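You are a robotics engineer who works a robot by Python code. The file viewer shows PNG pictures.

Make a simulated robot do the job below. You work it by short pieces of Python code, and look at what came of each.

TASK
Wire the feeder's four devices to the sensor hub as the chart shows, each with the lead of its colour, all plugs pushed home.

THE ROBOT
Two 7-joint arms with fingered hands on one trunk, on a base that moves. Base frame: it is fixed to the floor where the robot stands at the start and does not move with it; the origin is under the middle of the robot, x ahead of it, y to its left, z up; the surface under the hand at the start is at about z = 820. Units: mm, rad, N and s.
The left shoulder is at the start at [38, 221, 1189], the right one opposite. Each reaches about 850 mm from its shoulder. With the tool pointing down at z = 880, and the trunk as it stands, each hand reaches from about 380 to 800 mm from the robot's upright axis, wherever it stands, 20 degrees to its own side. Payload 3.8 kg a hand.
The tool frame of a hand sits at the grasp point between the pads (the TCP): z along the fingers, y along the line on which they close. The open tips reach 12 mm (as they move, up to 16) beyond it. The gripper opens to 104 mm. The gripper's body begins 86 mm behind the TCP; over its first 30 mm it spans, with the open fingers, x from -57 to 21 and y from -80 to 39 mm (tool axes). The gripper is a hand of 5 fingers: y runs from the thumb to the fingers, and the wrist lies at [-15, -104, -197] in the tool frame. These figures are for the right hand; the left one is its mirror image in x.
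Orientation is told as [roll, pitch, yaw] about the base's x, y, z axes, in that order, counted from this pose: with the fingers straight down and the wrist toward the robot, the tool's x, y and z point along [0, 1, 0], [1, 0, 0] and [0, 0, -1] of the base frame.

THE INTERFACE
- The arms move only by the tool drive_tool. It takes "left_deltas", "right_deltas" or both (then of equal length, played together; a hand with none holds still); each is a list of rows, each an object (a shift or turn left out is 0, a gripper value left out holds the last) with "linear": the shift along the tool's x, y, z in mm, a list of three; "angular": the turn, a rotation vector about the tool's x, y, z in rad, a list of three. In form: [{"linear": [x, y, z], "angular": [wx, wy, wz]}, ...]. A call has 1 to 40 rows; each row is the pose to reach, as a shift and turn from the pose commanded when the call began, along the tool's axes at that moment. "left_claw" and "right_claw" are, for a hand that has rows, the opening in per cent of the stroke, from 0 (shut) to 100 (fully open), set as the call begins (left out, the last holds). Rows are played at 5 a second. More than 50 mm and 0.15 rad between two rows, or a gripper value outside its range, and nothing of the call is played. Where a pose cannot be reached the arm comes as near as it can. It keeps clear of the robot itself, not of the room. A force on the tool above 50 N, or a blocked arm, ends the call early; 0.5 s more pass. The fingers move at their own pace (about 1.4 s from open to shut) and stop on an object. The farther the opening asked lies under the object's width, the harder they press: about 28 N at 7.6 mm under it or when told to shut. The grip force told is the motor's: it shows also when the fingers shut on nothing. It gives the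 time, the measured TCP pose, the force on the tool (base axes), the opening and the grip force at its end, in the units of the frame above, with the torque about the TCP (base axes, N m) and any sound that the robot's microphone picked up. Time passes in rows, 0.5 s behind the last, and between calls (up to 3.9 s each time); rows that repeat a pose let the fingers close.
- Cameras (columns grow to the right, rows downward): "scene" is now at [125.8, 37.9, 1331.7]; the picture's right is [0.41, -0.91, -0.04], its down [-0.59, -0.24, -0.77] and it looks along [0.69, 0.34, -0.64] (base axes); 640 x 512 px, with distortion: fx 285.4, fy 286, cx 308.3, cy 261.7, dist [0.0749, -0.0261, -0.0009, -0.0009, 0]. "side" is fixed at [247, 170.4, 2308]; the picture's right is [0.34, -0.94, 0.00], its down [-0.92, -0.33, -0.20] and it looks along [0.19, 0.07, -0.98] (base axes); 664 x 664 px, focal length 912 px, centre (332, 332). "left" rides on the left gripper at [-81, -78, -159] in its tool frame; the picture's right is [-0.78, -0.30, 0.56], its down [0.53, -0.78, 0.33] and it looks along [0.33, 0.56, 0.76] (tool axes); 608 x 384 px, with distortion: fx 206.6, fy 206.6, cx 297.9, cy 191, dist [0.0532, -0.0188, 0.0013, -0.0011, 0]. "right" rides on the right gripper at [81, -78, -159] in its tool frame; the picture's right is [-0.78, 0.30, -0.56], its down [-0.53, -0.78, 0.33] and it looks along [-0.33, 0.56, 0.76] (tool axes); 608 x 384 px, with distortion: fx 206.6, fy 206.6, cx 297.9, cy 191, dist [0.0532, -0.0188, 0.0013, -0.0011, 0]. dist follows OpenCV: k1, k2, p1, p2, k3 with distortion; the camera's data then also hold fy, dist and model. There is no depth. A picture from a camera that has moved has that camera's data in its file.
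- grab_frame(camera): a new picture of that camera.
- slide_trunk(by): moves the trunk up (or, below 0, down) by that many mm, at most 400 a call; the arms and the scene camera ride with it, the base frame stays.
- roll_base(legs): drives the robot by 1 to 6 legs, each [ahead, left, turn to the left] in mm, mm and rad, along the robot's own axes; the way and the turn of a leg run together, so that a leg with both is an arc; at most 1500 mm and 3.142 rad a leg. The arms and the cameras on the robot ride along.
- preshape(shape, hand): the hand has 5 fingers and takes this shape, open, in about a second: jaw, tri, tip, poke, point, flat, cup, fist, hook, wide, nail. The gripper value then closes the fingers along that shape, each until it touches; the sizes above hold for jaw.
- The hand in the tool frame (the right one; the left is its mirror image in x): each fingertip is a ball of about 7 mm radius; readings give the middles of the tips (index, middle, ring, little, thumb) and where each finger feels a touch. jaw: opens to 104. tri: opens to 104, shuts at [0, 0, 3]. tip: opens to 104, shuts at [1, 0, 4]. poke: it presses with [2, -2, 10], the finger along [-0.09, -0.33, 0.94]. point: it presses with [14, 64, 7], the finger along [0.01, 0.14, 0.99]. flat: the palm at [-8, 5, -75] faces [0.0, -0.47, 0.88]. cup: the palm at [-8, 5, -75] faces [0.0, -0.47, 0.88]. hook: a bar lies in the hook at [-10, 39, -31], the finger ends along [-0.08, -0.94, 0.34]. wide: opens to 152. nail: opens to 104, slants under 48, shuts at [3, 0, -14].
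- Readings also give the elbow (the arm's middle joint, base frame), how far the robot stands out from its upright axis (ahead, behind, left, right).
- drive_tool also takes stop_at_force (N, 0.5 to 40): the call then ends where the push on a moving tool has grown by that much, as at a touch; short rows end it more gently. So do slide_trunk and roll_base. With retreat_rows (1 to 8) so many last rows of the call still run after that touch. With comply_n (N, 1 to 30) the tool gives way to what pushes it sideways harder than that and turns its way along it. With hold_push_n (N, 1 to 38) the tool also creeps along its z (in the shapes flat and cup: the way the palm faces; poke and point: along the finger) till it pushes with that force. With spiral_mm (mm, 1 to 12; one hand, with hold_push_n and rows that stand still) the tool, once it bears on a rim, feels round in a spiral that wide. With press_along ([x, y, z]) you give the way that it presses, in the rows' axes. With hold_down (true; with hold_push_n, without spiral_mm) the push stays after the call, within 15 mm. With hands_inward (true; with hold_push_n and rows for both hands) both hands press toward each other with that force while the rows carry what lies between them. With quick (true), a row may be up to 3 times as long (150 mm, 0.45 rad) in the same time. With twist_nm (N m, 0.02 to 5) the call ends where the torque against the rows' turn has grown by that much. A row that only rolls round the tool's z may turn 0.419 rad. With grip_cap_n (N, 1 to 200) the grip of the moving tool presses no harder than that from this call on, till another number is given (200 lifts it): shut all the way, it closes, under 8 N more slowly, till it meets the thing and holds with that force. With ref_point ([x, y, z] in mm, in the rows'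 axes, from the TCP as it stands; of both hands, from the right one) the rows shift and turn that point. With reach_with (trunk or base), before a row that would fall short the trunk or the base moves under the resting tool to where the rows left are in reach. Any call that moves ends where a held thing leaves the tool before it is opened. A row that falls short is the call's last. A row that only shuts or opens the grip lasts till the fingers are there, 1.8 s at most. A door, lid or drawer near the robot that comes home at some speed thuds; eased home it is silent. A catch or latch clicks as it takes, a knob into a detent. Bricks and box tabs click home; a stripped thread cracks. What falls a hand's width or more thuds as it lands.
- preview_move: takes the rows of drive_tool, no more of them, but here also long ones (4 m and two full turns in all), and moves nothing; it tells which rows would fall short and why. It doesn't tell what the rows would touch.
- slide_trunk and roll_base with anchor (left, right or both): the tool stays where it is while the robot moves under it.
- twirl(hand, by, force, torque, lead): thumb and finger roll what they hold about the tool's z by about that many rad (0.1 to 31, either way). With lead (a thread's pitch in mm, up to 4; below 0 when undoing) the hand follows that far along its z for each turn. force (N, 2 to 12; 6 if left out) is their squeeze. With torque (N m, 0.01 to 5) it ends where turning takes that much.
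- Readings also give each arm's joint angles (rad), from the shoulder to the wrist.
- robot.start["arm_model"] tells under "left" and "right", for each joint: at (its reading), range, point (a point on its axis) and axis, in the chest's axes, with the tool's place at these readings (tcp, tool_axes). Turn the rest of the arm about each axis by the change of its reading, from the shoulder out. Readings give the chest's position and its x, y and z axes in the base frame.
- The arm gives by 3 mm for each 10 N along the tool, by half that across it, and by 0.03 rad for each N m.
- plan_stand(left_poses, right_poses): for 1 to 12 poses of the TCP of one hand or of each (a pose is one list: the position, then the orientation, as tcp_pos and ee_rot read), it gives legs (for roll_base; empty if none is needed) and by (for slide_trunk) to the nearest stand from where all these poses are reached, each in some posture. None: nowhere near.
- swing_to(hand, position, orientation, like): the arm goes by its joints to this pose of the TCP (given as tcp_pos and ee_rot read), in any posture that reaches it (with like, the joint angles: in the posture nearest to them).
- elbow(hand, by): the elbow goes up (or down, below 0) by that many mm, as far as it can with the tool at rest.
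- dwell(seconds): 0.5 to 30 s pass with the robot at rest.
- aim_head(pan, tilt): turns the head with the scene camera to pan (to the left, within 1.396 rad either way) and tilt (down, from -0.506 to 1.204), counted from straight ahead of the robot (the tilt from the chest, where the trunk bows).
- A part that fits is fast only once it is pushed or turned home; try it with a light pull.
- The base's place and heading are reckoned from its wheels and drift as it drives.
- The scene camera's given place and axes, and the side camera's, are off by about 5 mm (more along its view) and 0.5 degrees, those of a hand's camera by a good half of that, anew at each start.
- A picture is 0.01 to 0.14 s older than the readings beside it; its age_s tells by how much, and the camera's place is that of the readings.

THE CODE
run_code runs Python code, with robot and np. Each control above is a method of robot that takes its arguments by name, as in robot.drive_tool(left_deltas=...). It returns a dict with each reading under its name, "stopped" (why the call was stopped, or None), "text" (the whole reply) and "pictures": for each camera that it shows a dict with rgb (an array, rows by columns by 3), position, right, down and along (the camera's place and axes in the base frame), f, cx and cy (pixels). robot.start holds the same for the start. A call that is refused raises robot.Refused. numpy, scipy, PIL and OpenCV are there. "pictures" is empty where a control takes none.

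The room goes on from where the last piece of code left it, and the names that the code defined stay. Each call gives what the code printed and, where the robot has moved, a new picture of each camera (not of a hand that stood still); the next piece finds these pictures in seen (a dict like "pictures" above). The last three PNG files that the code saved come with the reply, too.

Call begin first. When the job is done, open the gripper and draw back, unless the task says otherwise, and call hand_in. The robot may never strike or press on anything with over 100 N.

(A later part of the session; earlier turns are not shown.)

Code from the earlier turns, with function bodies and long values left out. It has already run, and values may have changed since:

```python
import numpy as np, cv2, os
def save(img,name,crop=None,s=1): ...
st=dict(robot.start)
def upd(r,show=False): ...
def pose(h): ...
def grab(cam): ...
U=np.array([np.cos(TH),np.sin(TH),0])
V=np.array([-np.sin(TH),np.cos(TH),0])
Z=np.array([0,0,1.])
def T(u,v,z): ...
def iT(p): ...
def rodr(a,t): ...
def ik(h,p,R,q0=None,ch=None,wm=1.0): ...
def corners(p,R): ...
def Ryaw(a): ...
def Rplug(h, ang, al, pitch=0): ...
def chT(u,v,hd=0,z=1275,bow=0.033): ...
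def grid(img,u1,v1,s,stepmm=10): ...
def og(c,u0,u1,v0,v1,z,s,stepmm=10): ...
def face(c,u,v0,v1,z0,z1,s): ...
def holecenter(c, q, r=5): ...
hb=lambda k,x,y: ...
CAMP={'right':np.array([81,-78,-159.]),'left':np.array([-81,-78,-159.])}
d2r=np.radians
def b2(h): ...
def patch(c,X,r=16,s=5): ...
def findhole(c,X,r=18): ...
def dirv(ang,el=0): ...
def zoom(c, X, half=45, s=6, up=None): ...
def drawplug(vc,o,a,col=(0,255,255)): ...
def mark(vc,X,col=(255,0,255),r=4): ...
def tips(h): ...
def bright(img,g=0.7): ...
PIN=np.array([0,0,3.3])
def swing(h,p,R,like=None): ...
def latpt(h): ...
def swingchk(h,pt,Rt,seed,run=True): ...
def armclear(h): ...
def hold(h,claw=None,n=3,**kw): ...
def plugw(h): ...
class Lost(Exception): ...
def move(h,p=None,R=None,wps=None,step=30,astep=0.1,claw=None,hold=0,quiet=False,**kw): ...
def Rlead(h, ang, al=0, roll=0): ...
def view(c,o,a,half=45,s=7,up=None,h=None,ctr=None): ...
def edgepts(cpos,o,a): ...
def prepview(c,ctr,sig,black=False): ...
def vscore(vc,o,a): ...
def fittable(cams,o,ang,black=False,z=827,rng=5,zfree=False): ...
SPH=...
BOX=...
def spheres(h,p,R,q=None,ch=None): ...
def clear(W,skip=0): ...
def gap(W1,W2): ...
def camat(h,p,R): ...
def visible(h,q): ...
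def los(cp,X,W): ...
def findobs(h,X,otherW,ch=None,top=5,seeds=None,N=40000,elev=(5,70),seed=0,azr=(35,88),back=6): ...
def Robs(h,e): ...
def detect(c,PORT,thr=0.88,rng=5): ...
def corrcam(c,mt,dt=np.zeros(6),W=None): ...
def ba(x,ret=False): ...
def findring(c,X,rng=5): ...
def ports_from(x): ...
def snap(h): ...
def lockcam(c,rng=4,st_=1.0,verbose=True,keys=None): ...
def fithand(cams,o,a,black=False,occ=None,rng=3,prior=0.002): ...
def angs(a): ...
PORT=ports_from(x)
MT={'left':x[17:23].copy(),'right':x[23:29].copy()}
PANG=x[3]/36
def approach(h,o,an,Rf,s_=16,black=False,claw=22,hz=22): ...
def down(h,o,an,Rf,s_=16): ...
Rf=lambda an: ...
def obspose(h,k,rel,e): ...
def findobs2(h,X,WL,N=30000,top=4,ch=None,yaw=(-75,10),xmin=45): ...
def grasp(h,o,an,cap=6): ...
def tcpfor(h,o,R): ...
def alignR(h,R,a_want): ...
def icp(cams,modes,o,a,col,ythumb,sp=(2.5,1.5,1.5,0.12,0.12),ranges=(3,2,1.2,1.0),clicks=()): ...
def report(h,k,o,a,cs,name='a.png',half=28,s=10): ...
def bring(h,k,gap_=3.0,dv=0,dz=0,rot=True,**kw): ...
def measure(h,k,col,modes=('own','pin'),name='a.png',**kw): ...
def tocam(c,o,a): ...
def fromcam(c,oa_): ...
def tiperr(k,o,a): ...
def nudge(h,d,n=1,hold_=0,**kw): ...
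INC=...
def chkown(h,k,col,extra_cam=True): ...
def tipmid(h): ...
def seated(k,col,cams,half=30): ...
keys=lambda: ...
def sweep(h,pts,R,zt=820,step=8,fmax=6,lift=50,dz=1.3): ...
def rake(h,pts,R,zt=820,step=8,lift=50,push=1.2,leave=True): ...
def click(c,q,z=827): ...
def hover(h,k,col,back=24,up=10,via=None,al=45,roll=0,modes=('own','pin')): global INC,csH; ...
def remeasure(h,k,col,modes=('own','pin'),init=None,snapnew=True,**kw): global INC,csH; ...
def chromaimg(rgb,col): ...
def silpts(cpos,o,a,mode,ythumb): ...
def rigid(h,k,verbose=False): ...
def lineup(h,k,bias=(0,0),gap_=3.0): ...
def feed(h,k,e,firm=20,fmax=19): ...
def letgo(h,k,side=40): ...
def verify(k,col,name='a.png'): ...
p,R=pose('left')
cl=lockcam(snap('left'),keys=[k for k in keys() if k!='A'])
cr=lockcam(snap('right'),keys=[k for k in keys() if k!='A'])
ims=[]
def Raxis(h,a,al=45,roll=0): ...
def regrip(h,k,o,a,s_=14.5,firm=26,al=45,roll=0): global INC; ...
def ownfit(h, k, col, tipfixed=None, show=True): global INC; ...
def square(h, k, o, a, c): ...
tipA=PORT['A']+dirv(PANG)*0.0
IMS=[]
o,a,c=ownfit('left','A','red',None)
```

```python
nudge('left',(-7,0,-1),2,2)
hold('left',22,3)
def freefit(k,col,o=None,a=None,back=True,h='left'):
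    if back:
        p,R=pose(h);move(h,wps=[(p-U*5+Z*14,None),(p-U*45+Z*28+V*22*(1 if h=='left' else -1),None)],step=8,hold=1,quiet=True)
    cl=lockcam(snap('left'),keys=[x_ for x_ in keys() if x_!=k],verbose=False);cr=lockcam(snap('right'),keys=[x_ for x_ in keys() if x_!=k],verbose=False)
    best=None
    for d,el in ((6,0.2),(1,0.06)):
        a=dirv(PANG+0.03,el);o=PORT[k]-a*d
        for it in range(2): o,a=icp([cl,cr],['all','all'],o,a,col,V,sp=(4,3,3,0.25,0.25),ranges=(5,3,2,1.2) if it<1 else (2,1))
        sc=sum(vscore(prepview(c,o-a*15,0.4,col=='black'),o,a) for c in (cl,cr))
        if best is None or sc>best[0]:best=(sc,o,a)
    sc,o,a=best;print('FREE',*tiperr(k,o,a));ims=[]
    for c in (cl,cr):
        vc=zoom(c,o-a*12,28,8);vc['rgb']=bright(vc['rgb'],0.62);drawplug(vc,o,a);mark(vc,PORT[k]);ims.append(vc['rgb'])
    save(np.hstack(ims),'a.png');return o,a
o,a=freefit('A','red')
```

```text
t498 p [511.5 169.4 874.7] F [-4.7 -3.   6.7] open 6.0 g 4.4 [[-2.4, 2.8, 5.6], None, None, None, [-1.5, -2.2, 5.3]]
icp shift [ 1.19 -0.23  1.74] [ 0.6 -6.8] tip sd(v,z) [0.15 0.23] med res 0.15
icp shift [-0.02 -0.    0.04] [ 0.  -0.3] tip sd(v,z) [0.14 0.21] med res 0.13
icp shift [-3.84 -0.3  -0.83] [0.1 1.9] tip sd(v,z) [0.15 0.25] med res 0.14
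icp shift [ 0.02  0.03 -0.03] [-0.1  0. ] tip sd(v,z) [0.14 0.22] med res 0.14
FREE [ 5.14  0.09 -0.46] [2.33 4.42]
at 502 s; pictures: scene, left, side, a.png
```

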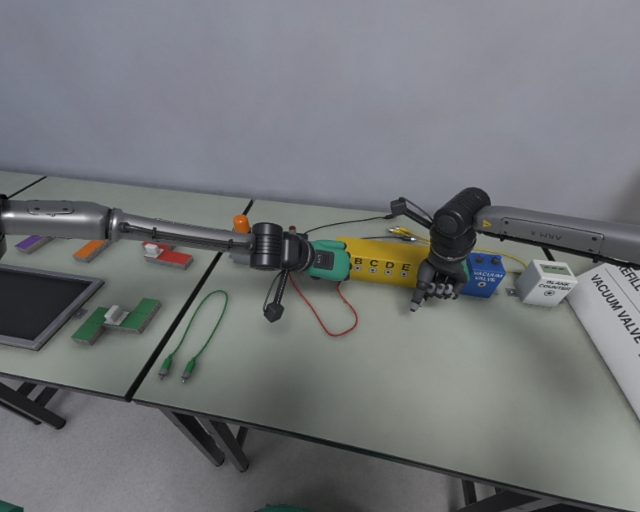

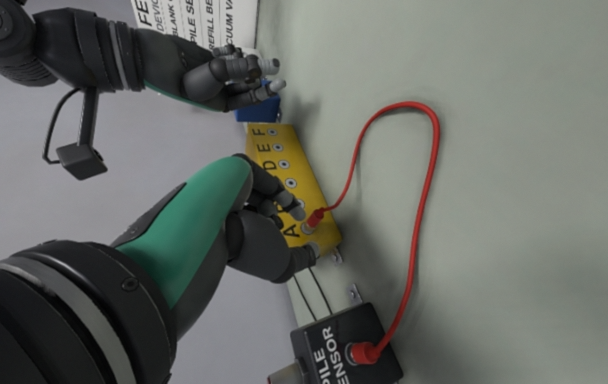

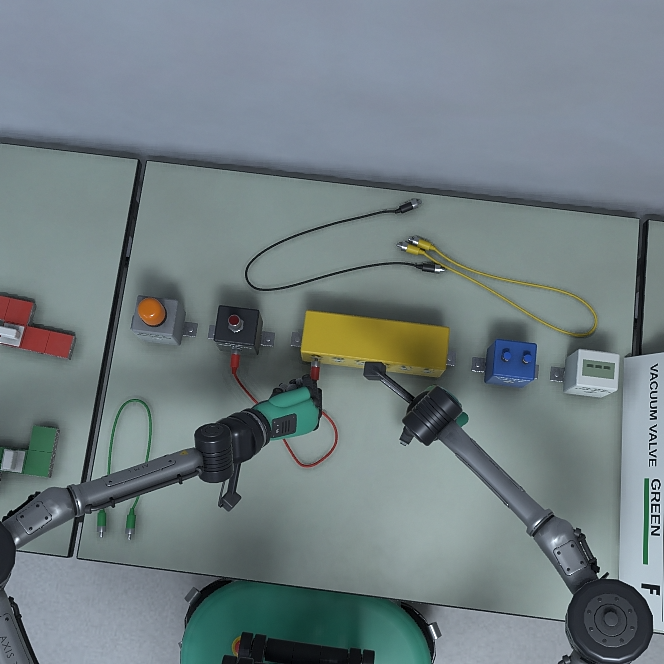

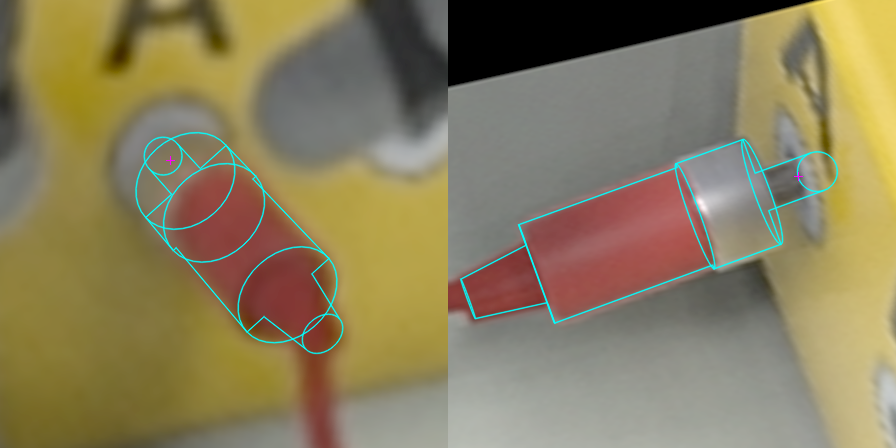

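```python
def shoulder(h,k,o,a,al=60,roll=0,fmax=24,dz=0.0):
    R=rodr(dirv(PANG),d2r(roll))@Rplug(h,PANG,d2r(al));g=o-a*37.5+Z*dz;P0=np.array([-0.5 if h=='left' else 0.5,0,3.3])
    print('clear',clear(spheres(h,g+U*6-R@P0,R)))
    move(h,g-R@P0+Z*22-U*4,R,step=10,astep=0.07,claw=18,quiet=True,hold=1)
    c=lockcam(snap(h),keys=[x_ for x_ in keys() if x_!=k],verbose=False);p,Rm=pose(h)
    dp=c['position']-Rm@(CAMP[h]+MT[h][:3])-p
    move(h,g-R@P0-dp,R,step=5,quiet=True,hold=1,stop_at_force=3)
    nudge(h,(0,0,0),1,4,**{h+'_claw':0},grip_cap_n=14)
    c=lockcam(snap(h),keys=[x_ for x_ in keys() if x_!=k],verbose=False)
    vc=zoom(c,o-a*30,28,8);vc['rgb']=bright(vc['rgb'],0.62);drawplug(vc,o,a);IMS.append(vc['rgb'])
def pushhome(h,fmax=24,n=12,d=2.5,firm=26):
    ok=False
    for i in range(n):
        r,F=nudge(h,(d,0,0),1,2,**({h+'_claw':0,'grip_cap_n':firm} if i==0 else {}))
        if 'snap' in r['text'] or 'click' in r['text']: ok=True;break
        if F[0]<-fmax or r['stopped'] or np.hypot(F[1],F[2])>8:break
    nudge(h,(min(0,F[0]*0.5),0,0),2,2);return ok
IMS=[]
shoulder('left','A',o,a)
save(np.hstack(IMS),'a.png');b2('left')
```

```text
clear (27, 'table')
  t508 p [481.6 169.5 865.9] F [-1.2 -0.4  0.3] open 0.0 g 14.0 [[-0.6, 1.9, 5.0], None, None, None, [0.4, -3.9, 4.6]]
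L t508 p [481.6 169.5 865.9] F [-1.8 -1.  -0.9] open 0.0 g 14.0 elb [ 135.  516. 1088.] q [ 1.03  0.74 -1.53  1.7  -0.13 -0.32  0.07]
at 508 s; pictures: scene, left, side, a.png
```

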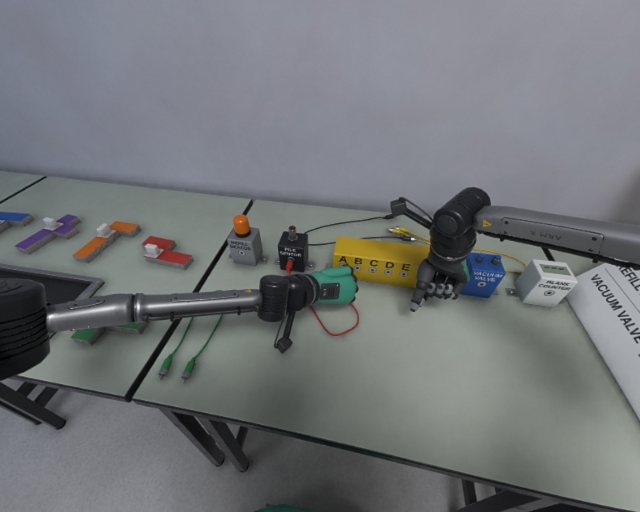

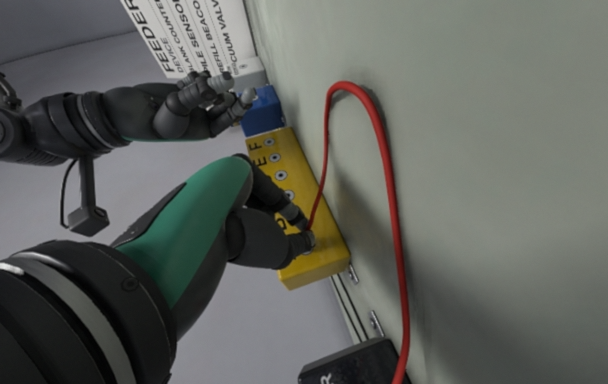

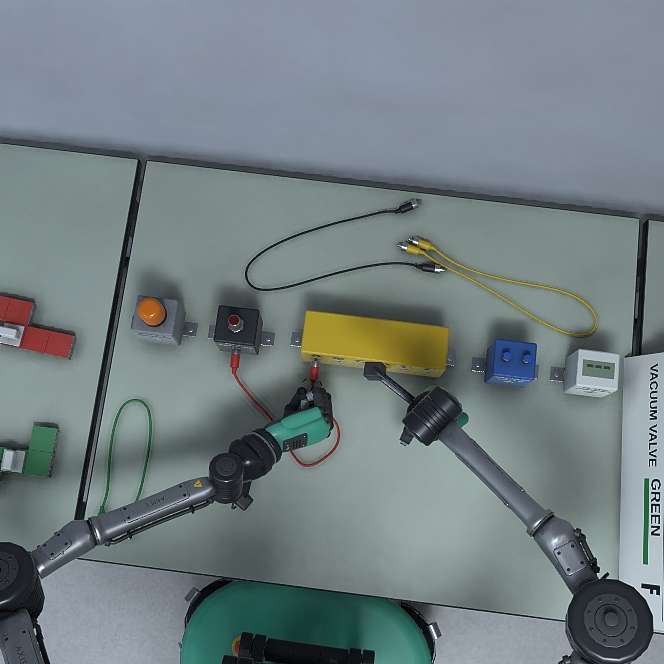

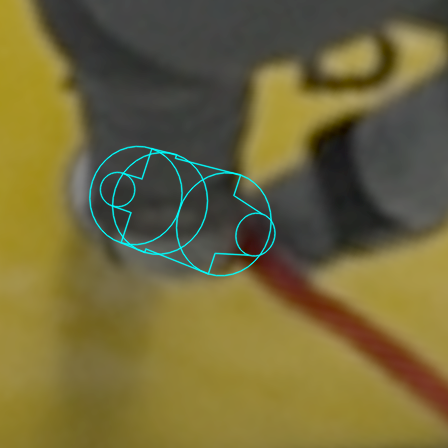

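```python
nudge('left',(0,0.8,2.3),1,1)
ok=pushhome('left')
cr=lockcam(snap('right'),keys=[x_ for x_ in keys() if x_!='A'],verbose=False)
save(seated('A','red',[cr]),'a.png')
```

```text
t509 p [482.  171.  866.5] F [-3.8 -1.   0. ] open 0.0 g 13.8 [[-0.6, 1.5, 5.8], None, None, None, [-1.2, -3.8, 4.4]]
  t510 p [484.6 170.2 868.4] F [-1.6 -2.   1.8] open 0.0 g 5.1 []
  t511 p [486.  168.8 867.4] F [-3.6 -2.   2.3] open 0.0 g 4.5 []
  t512 p [486.5 168.8 867.9] F [-7.3 -1.7  1.9] open 0.0 g 4.8 [[-1.5, -4.5, 2.8], None, None, None, None]
  t513 p [486.2 168.  868.9] F [-11.3  -1.9   2.2] open 0.0 g 5.1 [[-1.9, -5.4, 2.8], None, None, None, None]
  t514 p [487.6 167.5 867.8] F [-15.2  -2.4   2.6] open 0.0 g 4.8 [[-1.6, -5.8, 3.2], None, None, None, None]
  t514 p [487.7 167.8 867.9] F [-18.4  -2.    3. ] open 0.0 g 4.6 [[-1.0, -7.1, 2.8], None, None, None, None]
  t515 p [489.6 167.4 868.2] F [-20.7  -1.8   2.4] open 0.0 g 4.9 [[-1.0, -8.0, 3.2], None, None, None, None]
  t517 p [502.3 171.4 866.4] F [-4.9  0.1  0.8] open 0.0 g 10.6 []
  t518 p [505.9 171.2 866.1] F [-0.  -0.1  0.3] open 0.0 g 17.8 []
  t519 p [508.3 170.3 867.1] F [-0.1 -0.1 -0.2] open 0.0 g 25.7 []
  t520 p [510.6 172.1 866. ] F [ 0.4 -0.5  0.2] open 0.0 g 26.2 []
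  t521 p [513.2 170.3 866.2] F [ 0.3  0.  -0.5] open 0.0 g 26.1 []
  t522 p [512.5 171.  866.3] F [-0.  -0.4  0.3] open 0.0 g 25.9 []
at 523 s; pictures: scene, left, side, a.png
```

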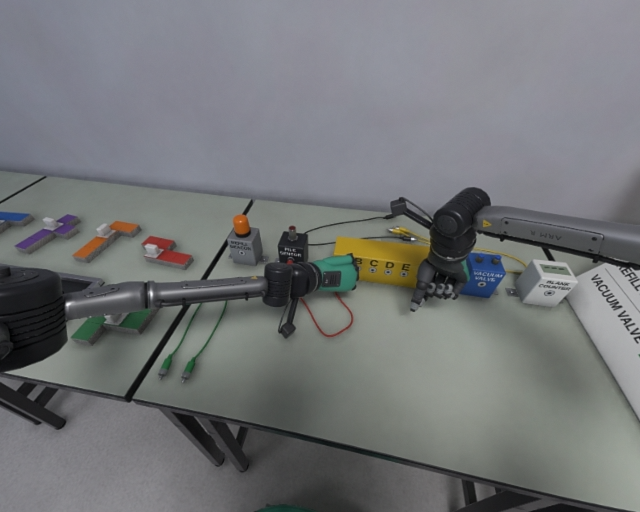

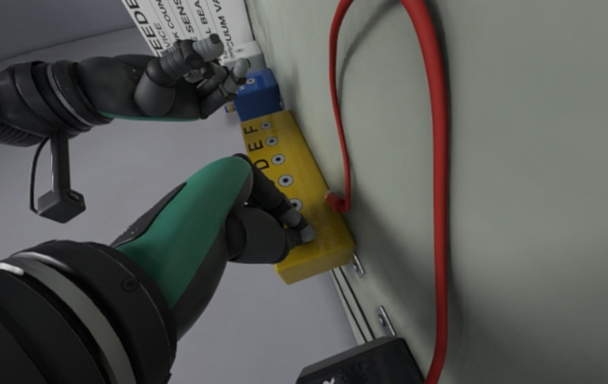

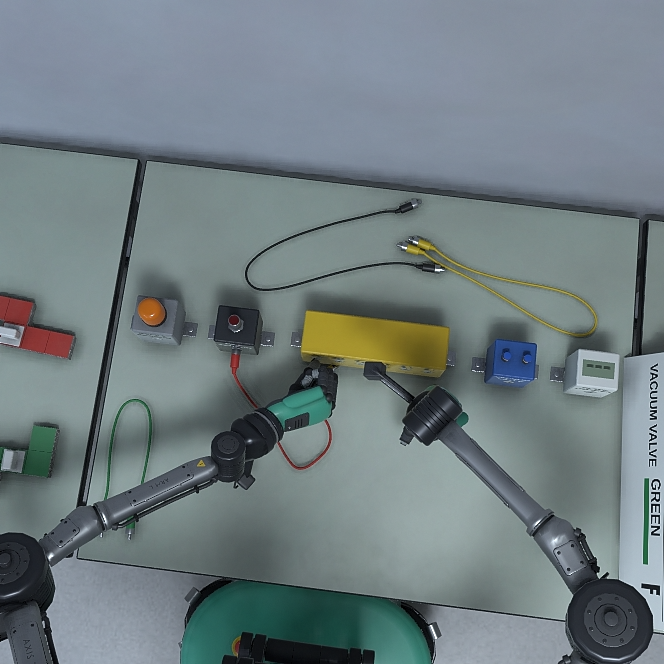

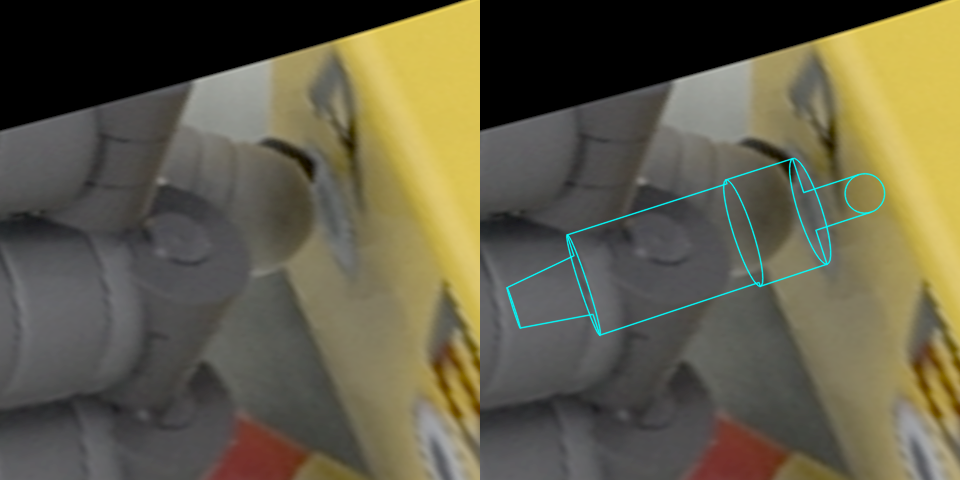

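```python
p,R=pose('left');move('left',wps=[(p-U*25+Z*25,None),(T(450,300,930),Rplug('left',PANG,d2r(45)))],step=15,claw=22,quiet=True)
def place(h,k,o,a,shape,al,s_,deep,roll=0,claw=24):
    if st[h+'_shape']!=shape: upd(robot.preshape(shape=shape,hand=h));hold(h,claw,4)
    R=Raxis(h,a,al,roll);up=np.cross(a,np.cross(Z,a));up/=np.linalg.norm(up);g=o-a*s_-up*deep;P0=np.array([0,0,3.5])
    move(h,g-R@P0+up*26-a*8,R,step=12,astep=0.08,claw=claw,quiet=True,hold=1)
    c=lockcam(snap(h),keys=[x_ for x_ in keys() if x_!=k],verbose=False);p,Rm=pose(h)
    dp=c['position']-Rm@(CAMP[h]+MT[h][:3])-p
    move(h,g-R@P0-dp,R,step=6,quiet=True,hold=1,stop_at_force=3)
def testpush(h,firm,fmax=21):
    nudge(h,(0,0,0),1,3,**{h+'_claw':0},grip_cap_n=8);nudge(h,(0,0,0),1,3,**{h+'_claw':0},grip_cap_n=firm)
    for i in range(8):
        r,F=nudge(h,(2.5,0,0),1,2)
        if F[0]<-fmax or r['stopped'] or np.hypot(F[1],F[2])>7 or st[h+'_gripper_force']<firm*0.4:break
    print('M',iT(st[h+'_moment']));c=snap(h);vc=zoom(c,tips(h)[[0,4]].mean(0),28,8);IMS.append(bright(vc['rgb'],0.62))
    nudge(h,(F[0]*0.55,0,0),2,2);hold(h,24,3);p,R=pose(h);move(h,p+Z*26-U*10,None,step=8,quiet=True)
IMS=[]
oR,aR=PORT['pile']-U*0.5,dirv(PANG,d2r(2.5))
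print('TIP deep');place('left','pile',oR,aR,'tip',50,17,2.2);testpush('left',20)
p,R=pose('left');move('left',p+Z*30-U*40,None,quiet=True)
print('TRI');place('left','pile',oR,aR,'tri',65,19,0.5);testpush('left',20)
save(np.hstack(IMS),'a.png')
```

```text
TIP deep
  t533 p [506.  301.2 865.4] F [ 0.1 -0.5  0.1] open 6.6 g 3.1 [[0.0, 8.0, 4.3], None, None, None, [1.4, -6.7, 1.8]]
  t534 p [506.3 301.4 864.9] F [ 0.2 -0.4  0.2] open 8.1 g 9.2 [[0.8, 6.7, 3.3], None, None, None, [1.3, -5.6, 1.8]]
  t535 p [506.7 302.7 861.8] F [-2.7 -0.1 -0.6] open 5.9 g 16.9 []
  t536 p [509.3 299.7 860.1] F [-5.5  0.5 -3.2] open 4.7 g 20.2 [[1.0, 3.3, -0.9], None, None, None, [0.0, -1.6, -3.2]]
  t537 p [509.7 302.  861.1] F [-8.3  1.1 -3.3] open 4.3 g 19.3 []
  t538 p [510.6 301.9 862. ] F [-10.2   1.2  -3.5] open 4.2 g 19.9 []
  t539 p [513.2 300.8 860.1] F [-12.6   0.6  -4.4] open 4.2 g 20.3 []
  t540 p [515.5 301.1 860.2] F [-11.7   1.3  -4.7] open 4.5 g 19.9 []
  t541 p [516.6 300.6 860.5] F [-12.6  -0.1  -4.2] open 4.7 g 20.1 []
  t542 p [516.9 300.3 860.6] F [-16.5   0.1  -4.2] open 4.7 g 20.0 []
M [ 0.01 -0.   -0.08]
  t543 p [516.1 300.8 860.9] F [-3.3 -0.6 -6.2] open 4.5 g 20.0 []
TRI
  t556 p [503.8 300.5 865.1] F [ 0.2 -0.6  0.3] open 8.4 g 5.7 [[-3.4, 4.0, 2.3], [6.1, 7.4, 5.1], None, None, [1.1, -6.7, 2.6]]
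  t557 p [503.6 300.4 864.9] F [ 0.7 -1.1 -0.1] open 7.1 g 14.3 [[-4.0, 4.7, 2.1], [7.4, 6.3, 6.7], None, None, [1.9, -5.5, 2.2]]
  t558 p [504.  300.5 866.6] F [-4.  -0.7  0.7] open 5.4 g 19.8 [[-6.6, 4.0, -0.8], [6.0, 8.2, 5.1], None, None, [0.1, -5.0, 2.1]]
  t559 p [506.5 302.7 868.1] F [-6.4  3.   5.5] open 4.4 g 20.0 [[-8.6, 6.2, -3.1], [7.5, 7.7, 11.4], None, None, [-2.2, -2.5, 0.9]]
  t560 p [506.8 302.4 868. ] F [-10.2   3.5   5.2] open 4.4 g 20.0 [[-8.3, 4.8, -4.3], [8.3, 8.3, 11.4], None, None, [-1.6, -2.3, 1.2]]
  t560 p [508.5 301.5 868.2] F [-14.9   4.2   5.3] open 4.3 g 20.1 [[-8.3, 4.6, -4.0], [9.1, 7.4, 11.2], None, None, [-1.8, -1.5, 2.5]]
  t561 p [508.8 301.3 868.2] F [-18.    4.2   5.3] open 4.4 g 20.3 [[-8.0, 3.8, -4.1], [9.2, 8.0, 10.3], None, None, [-2.2, -1.5, 2.3]]
  t562 p [507.3 301.8 868.2] F [-22.2   4.1   6. ] open 4.5 g 20.2 [[-9.2, 9.4, -9.8], [9.0, 6.4, 9.8], None, None, [-2.1, -1.5, 2.5]]
M [ 0.02 -0.21 -0.09]
  t563 p [506.1 302.  868.1] F [-2.1  2.9  4.8] open 3.9 g 19.7 [[-8.2, 5.0, -2.8], [9.4, 7.7, 11.4], None, None, [-2.1, -2.4, 1.3]]
at 566 s; pictures: scene, left, side, a.png
```

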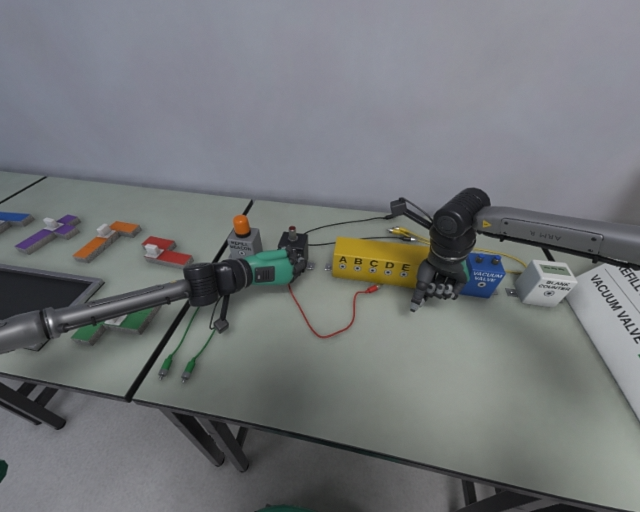

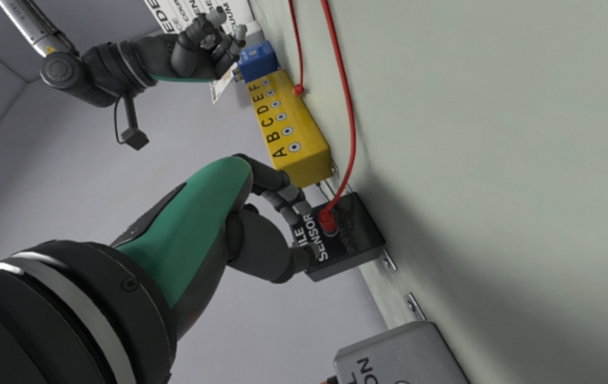

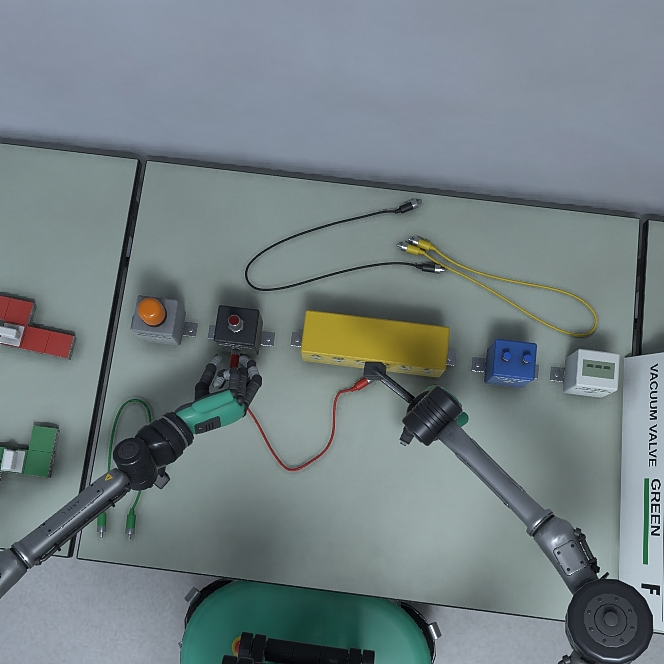

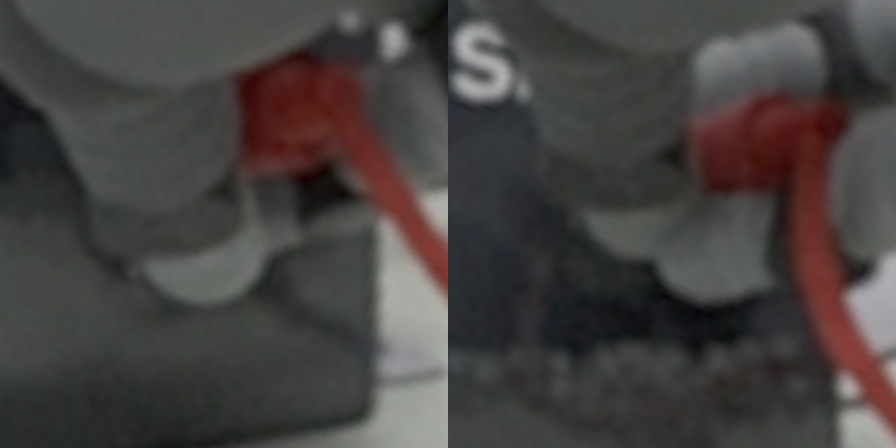

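```python
import inspect
cs=grab('scene'); cside=grab('side'); cr=grab('right')
from PIL import Image
Image.fromarray(cs['rgb']).resize((1280,1024),Image.LANCZOS).save('a.png')
Image.fromarray(cside['rgb']).resize((1328,1328),Image.LANCZOS).save('b.png')
Image.fromarray(cr['rgb']).resize((1216,768),Image.LANCZOS).save('c.png')
```

```text
at 566 s; pictures: a.png, b.png, c.png
```

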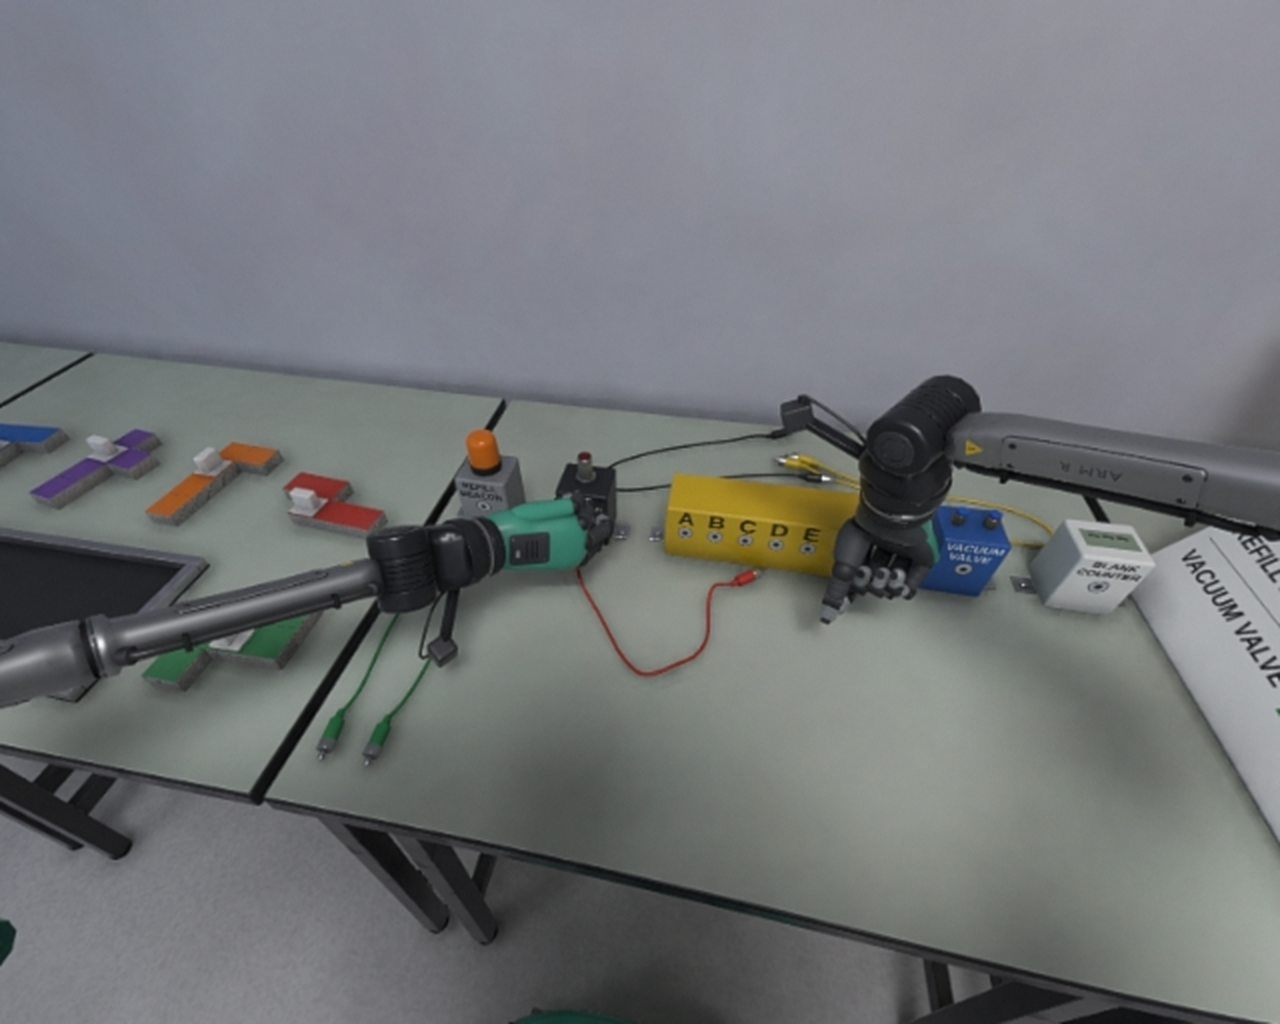

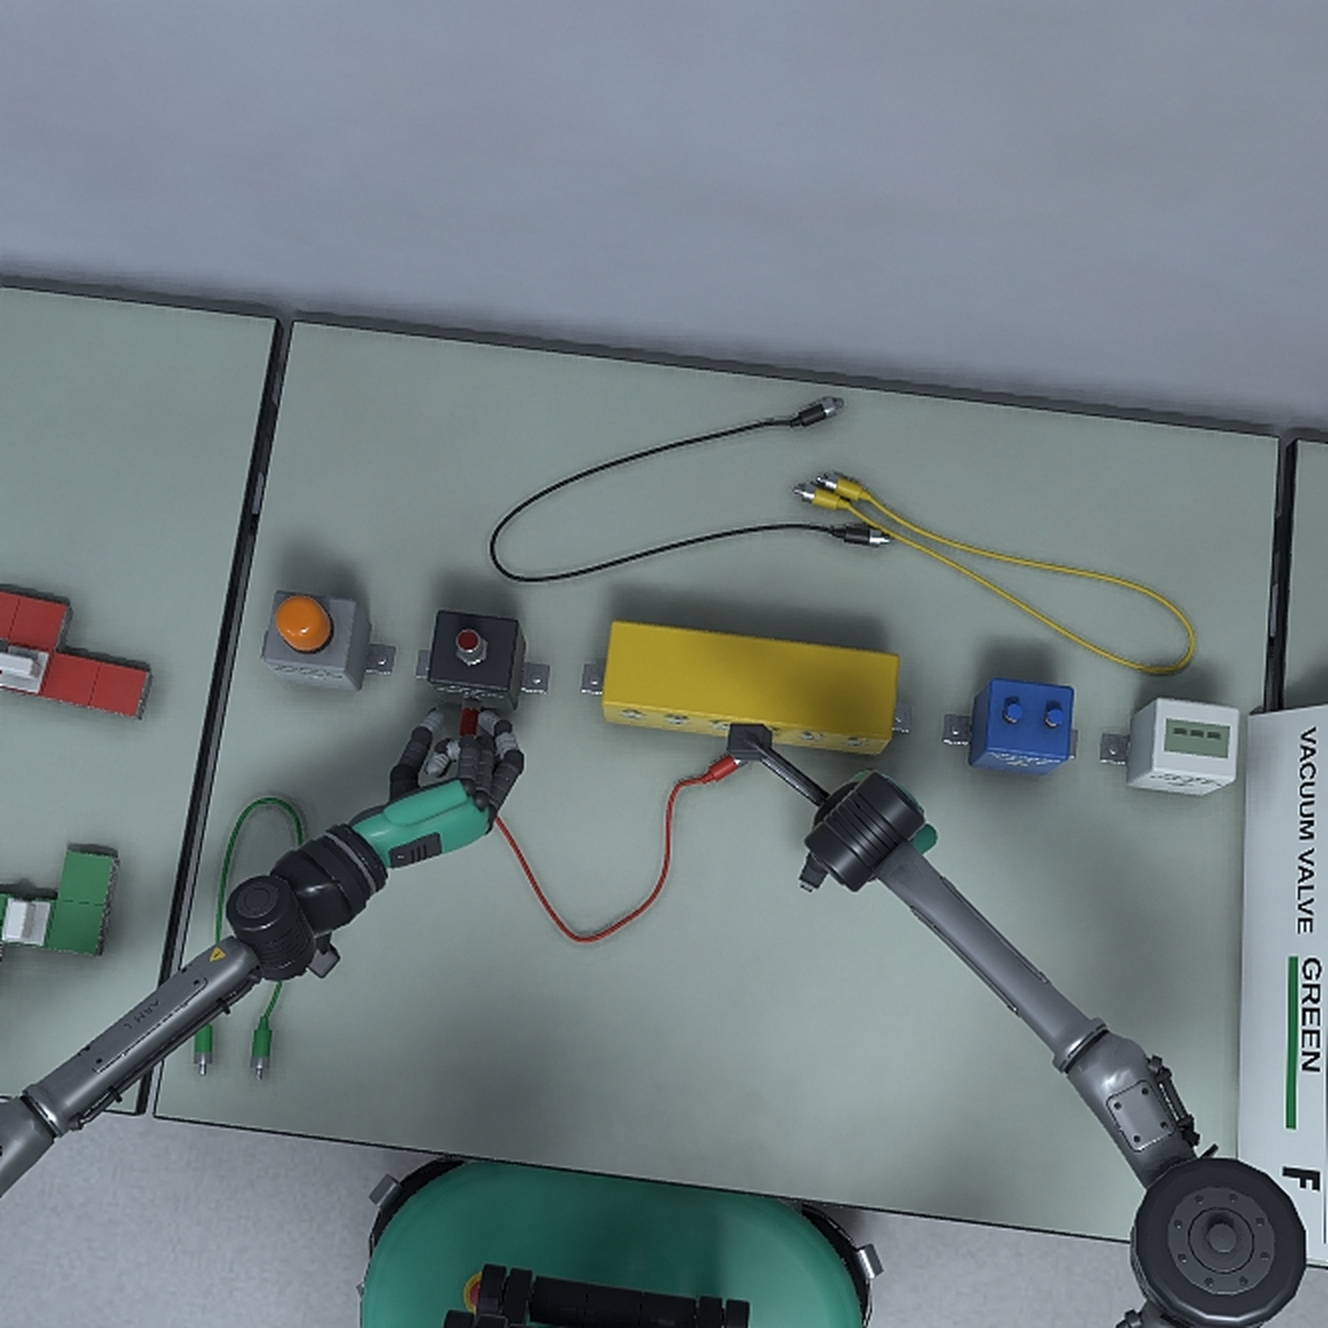

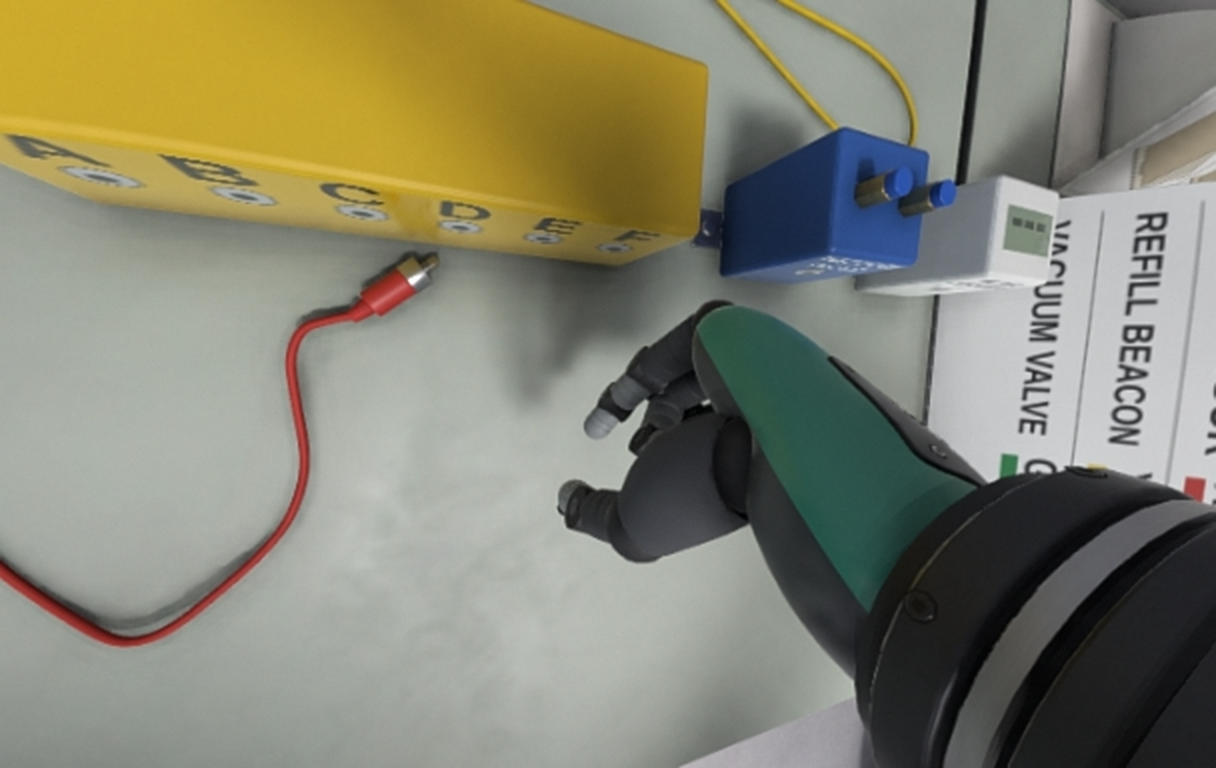

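```python
cr=lockcam(snap('right'),keys=keys())
o,an=fittable([cr],T(508,92,827),d2r(-55),rng=10)
o,an=fittable([cr],o,an,rng=3)
save(view(cr,o,dirv(an))['rgb'],'a.png')
print(BOX); print(SPH)
for al in (30,45,55):
  for da in (0,15):
    R=Rplug('left',an+d2r(da),d2r(al));g=o-dirv(an)*16;p=g-R@PIN
    q,ep,er,mg=ik('left',p,R)
    W=spheres('left',p,R,q);print(al,da,q.round(2),round(ep,1),round(mg,2),clear(W,2),clear(W,5))
print({k:v for k,v in st.items() if k.startswith('left')})
```

```text
right lock ABCD [-0.1  1.1 -0.2] [ 0.3  0.2 -1.3] res 0.23
fit [517.6  80.3 827. ] ang -45.3 score 0.95 shift [  7.61 -13.36   3.38]
fit [517.6  80.2 827. ] ang -45.3 score 0.95 shift [ 0.03 -0.03  0.01]
{'hub': (530, 600, -42, 198, 906), 'pile': (530, 592, 268, 334, 906), 'stem': (550, 571, 290, 312, 940), 'beacon': (530, 592, 398, 464, 906), 'dome': (540, 582, 410, 452, 953), 'valve': (531, 593, -172, -106, 906), 'fit': (552, 572, -163, -113, 925), 'counter': (531, 593, -298, -232, 906)}
[[   1.   14.    3.    8.]
 [   3.   27.  -12.    9.]
 [   6.   36.  -35.   10.]
 [   8.   25.  -80.   13.]
 [   0.  -14.    3.    9.]
 [   0.  -26.  -18.   11.]
 [   2.  -42.  -48.   16.]
 [   0.  -45.  -85.   22.]
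 [  -9.   10.  -40.   10.]
 [ -11.   30.  -42.   11.]
 [ -28.    8.  -45.   10.]
 [ -31.   27.  -46.   11.]
 [ -44.    6.  -50.   10.]
 [ -49.   23.  -53.   11.]
 [ -15.    0.  -95.   32.]
 [ -35.  -10. -100.   24.]
 [ -15.  -35. -125.   38.]
 [ -15.  -70. -160.   40.]
 [ -15. -104. -197.   45.]
 [  85.  -85. -170.   28.]
 [  40.  -85. -170.   12.]]
30 0 [ 1.25 -0.09 -1.26  0.19  2.   -1.29 -2.51] 4.3 0.16 (-3, 'hub') (-3, 'hub')
30 15 [ 1.33  0.2  -1.72  0.77 -0.77  0.85  0.99] 0.0 0.6 (-2, 'table') (7, 'hub')
45 0 [ 1.13  0.19 -1.31  0.65 -0.96  1.06  0.52] 0.0 0.59 (-2, 'table') (4, 'hub')
45 15 [ 1.29  0.36 -1.76  1.02 -0.58  0.57  0.67] 0.0 0.76 (-2, 'table') (11, 'table')
55 0 [ 1.05  0.25 -1.24  0.74 -0.89  0.99  0.33] 0.0 0.66 (-2, 'table') (6, 'hub')
55 15 [ 1.12  0.43 -1.55  1.09 -0.64  0.5   0.46] 0.0 0.83 (-2, 'table') (8, 'table')
{'left_tcp_pos': [416.7, 404.1, 891.8], 'left_ee_rot': [1.178, 0.001, -1.322], 'left_wrist_force': [0.0, 0.1, 0.8], 'left_moment': [0.01, -0.01, -0.01], 'left_opening': 24.0, 'left_gripper_force': 0.0, 'left_shape': 'tri', 'left_fingertips': [[-9.2, 19.5, 4.1], [8.1, 19.7, 3.7], [25.1, -7.4, -55.1], [35.5, -9.3, -62.5], [-0.5, -20.9, 2.8]], 'left_joint angles': [0.756, 1.011, -1.171, 1.712, -0.007, -0.023, -0.243], 'left_elbow': [-68.5, 577.4, 1092.5], "left joints allow a turn about the tool's z of": [0.873, -1.571], 'left_mean force': [-0.38, 0.24, 0.39], 'left hand out of reach, approached as far as the arm can': 'row 6 (row 6: joint 1, 2 at its end (1 is at the shoulder); short by 10.0 mm and 0.0 rad)', 'left_touch': [[-8.2, 5.0, -2.8], [9.4, 7.7, 11.4], None, None, [-2.1, -2.4, 1.3]]}
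at 566 s; pictures: a.png
```

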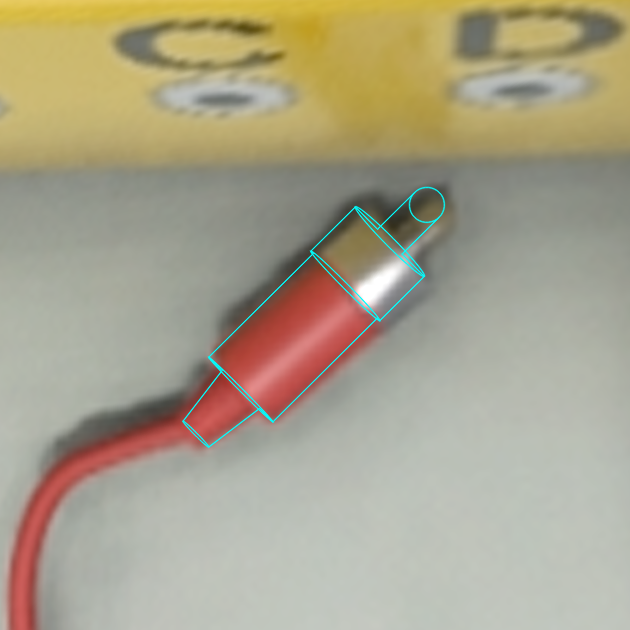

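```python
an=d2r(-51)
p,R=pose('left')
move('left',wps=[(p-U*25+Z*15,None),(p-U*60+Z*40-V*20,None)],step=15,quiet=True)
upd(robot.preshape(shape='tip',hand='left'))
hold('left',22,4)
Rf2=lambda an_:Rplug('left',an_+d2r(8),d2r(45))
Rk=Rf2(an);g=o-dirv(an)*17
pr_,Rr_=pose('right');Wr=spheres('right',pr_,Rr_,np.array(st['right_joint angles']))
wps=[(T(440,170,900),Rplug('left',d2r(-20),d2r(48))),(g+Z*40-U*25-Rk@PIN,Rk),(g+Z*24-U*6-Rk@PIN,Rk)]
q=None
for p_,R_ in wps:
    q,ep,er,mg=ik('left',p_,R_,q);W=spheres('left',p_,R_,q);print(q.round(2),round(ep,1),clear(W),gap(W,Wr))
move('left',wps=wps,step=20,astep=0.1,hold=2)
cl=lockcam(snap('left'),keys=keys());cr=lockcam(snap('right'),keys=keys())
o2,an2=fittable([cl,cr],o,an,rng=4)
save(np.hstack([view(c,o2,dirv(an2),h='left')['rgb'] for c in (cl,cr)]),'a.png')
```

```text
[ 0.79  0.77 -1.02  1.74  1.49 -0.64 -1.68] 0.0 (69, 'table') 96
[ 0.93  0.31 -0.92  1.08  1.71 -1.1  -2.29] 0.0 (30, 'hub') 49
[ 0.94  0.2  -0.84  0.88  1.66 -1.16 -2.4 ] 0.0 (11, 'hub') 63
L t574 p [499.2  95.4 852.6] F [-0.6 -0.8 -0.1] open 19.8 g 0.0 elb [ 228.  378. 1182.] q [ 1.58  0.19 -2.34  0.89  0.22  0.83  0.21]
left no sockets seen
right no sockets seen
fit [516.   77.7 827. ] ang -50.7 score 0.68 shift [-1.67 -2.61  0.1 ]
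at 575 s; pictures: scene, left, side, a.png
```

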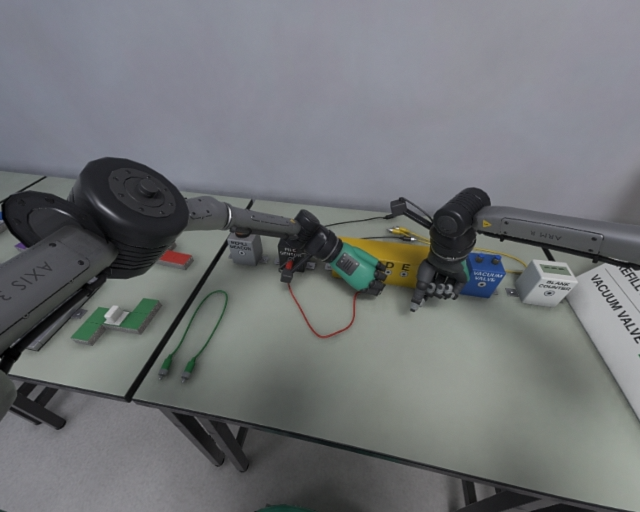

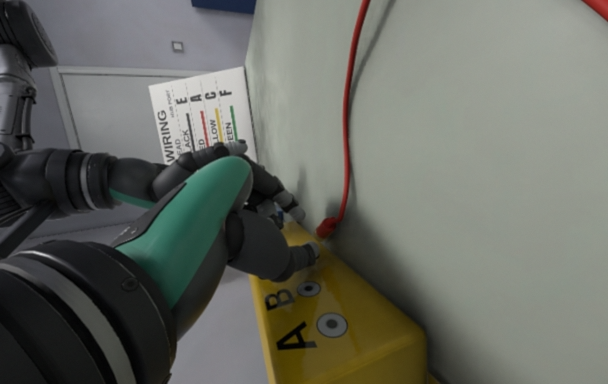

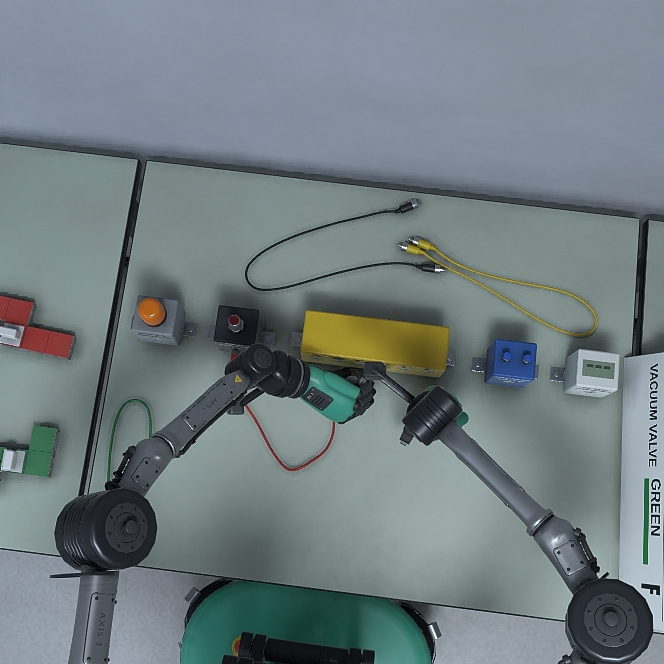

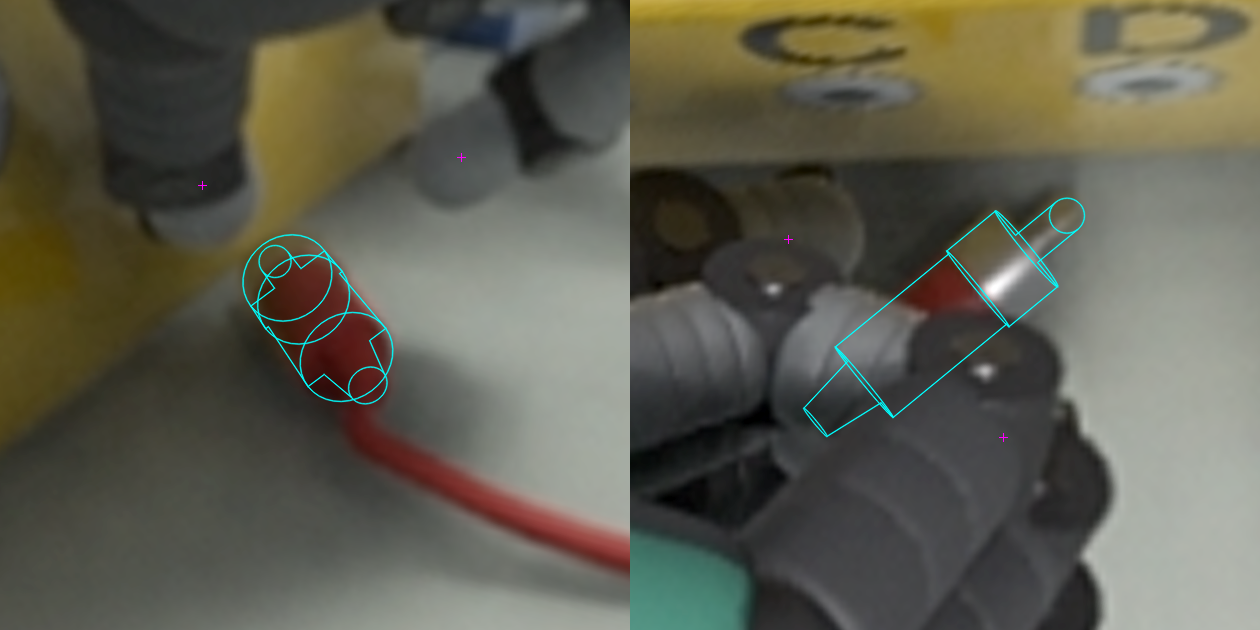

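```python
o,an=o2,an2
c=down('left',o,an,Rf2,17)
cr=snap('right')
save(np.hstack([view(c_,o,dirv(an),h='left')['rgb'] for c_ in (c,cr)]),'a.png')
```

```text
STOPPED: stopped in row 8 (left hand): the force on the tool changed by as much as was asked; the commanded pose now lies on the row's line, as far along as the tool got
L t578 p [503.7  92.6 831.2] F [0.4 0.3 0.9] open 21.0 g 0.0 elb [ 221.  382. 1146.] q [ 1.42  0.21 -2.1   0.77 -0.08  0.84  0.31]
 touch [[-3.1, 20.4, 13.1], None, None, None, [-3.7, -23.8, 12.7]] tips [array([493.2,  77.4, 828.7]), array([518. , 104.7, 829.7])] want [505.2  90.8 827. ]
at 578 s; pictures: scene, left, side, a.png
```

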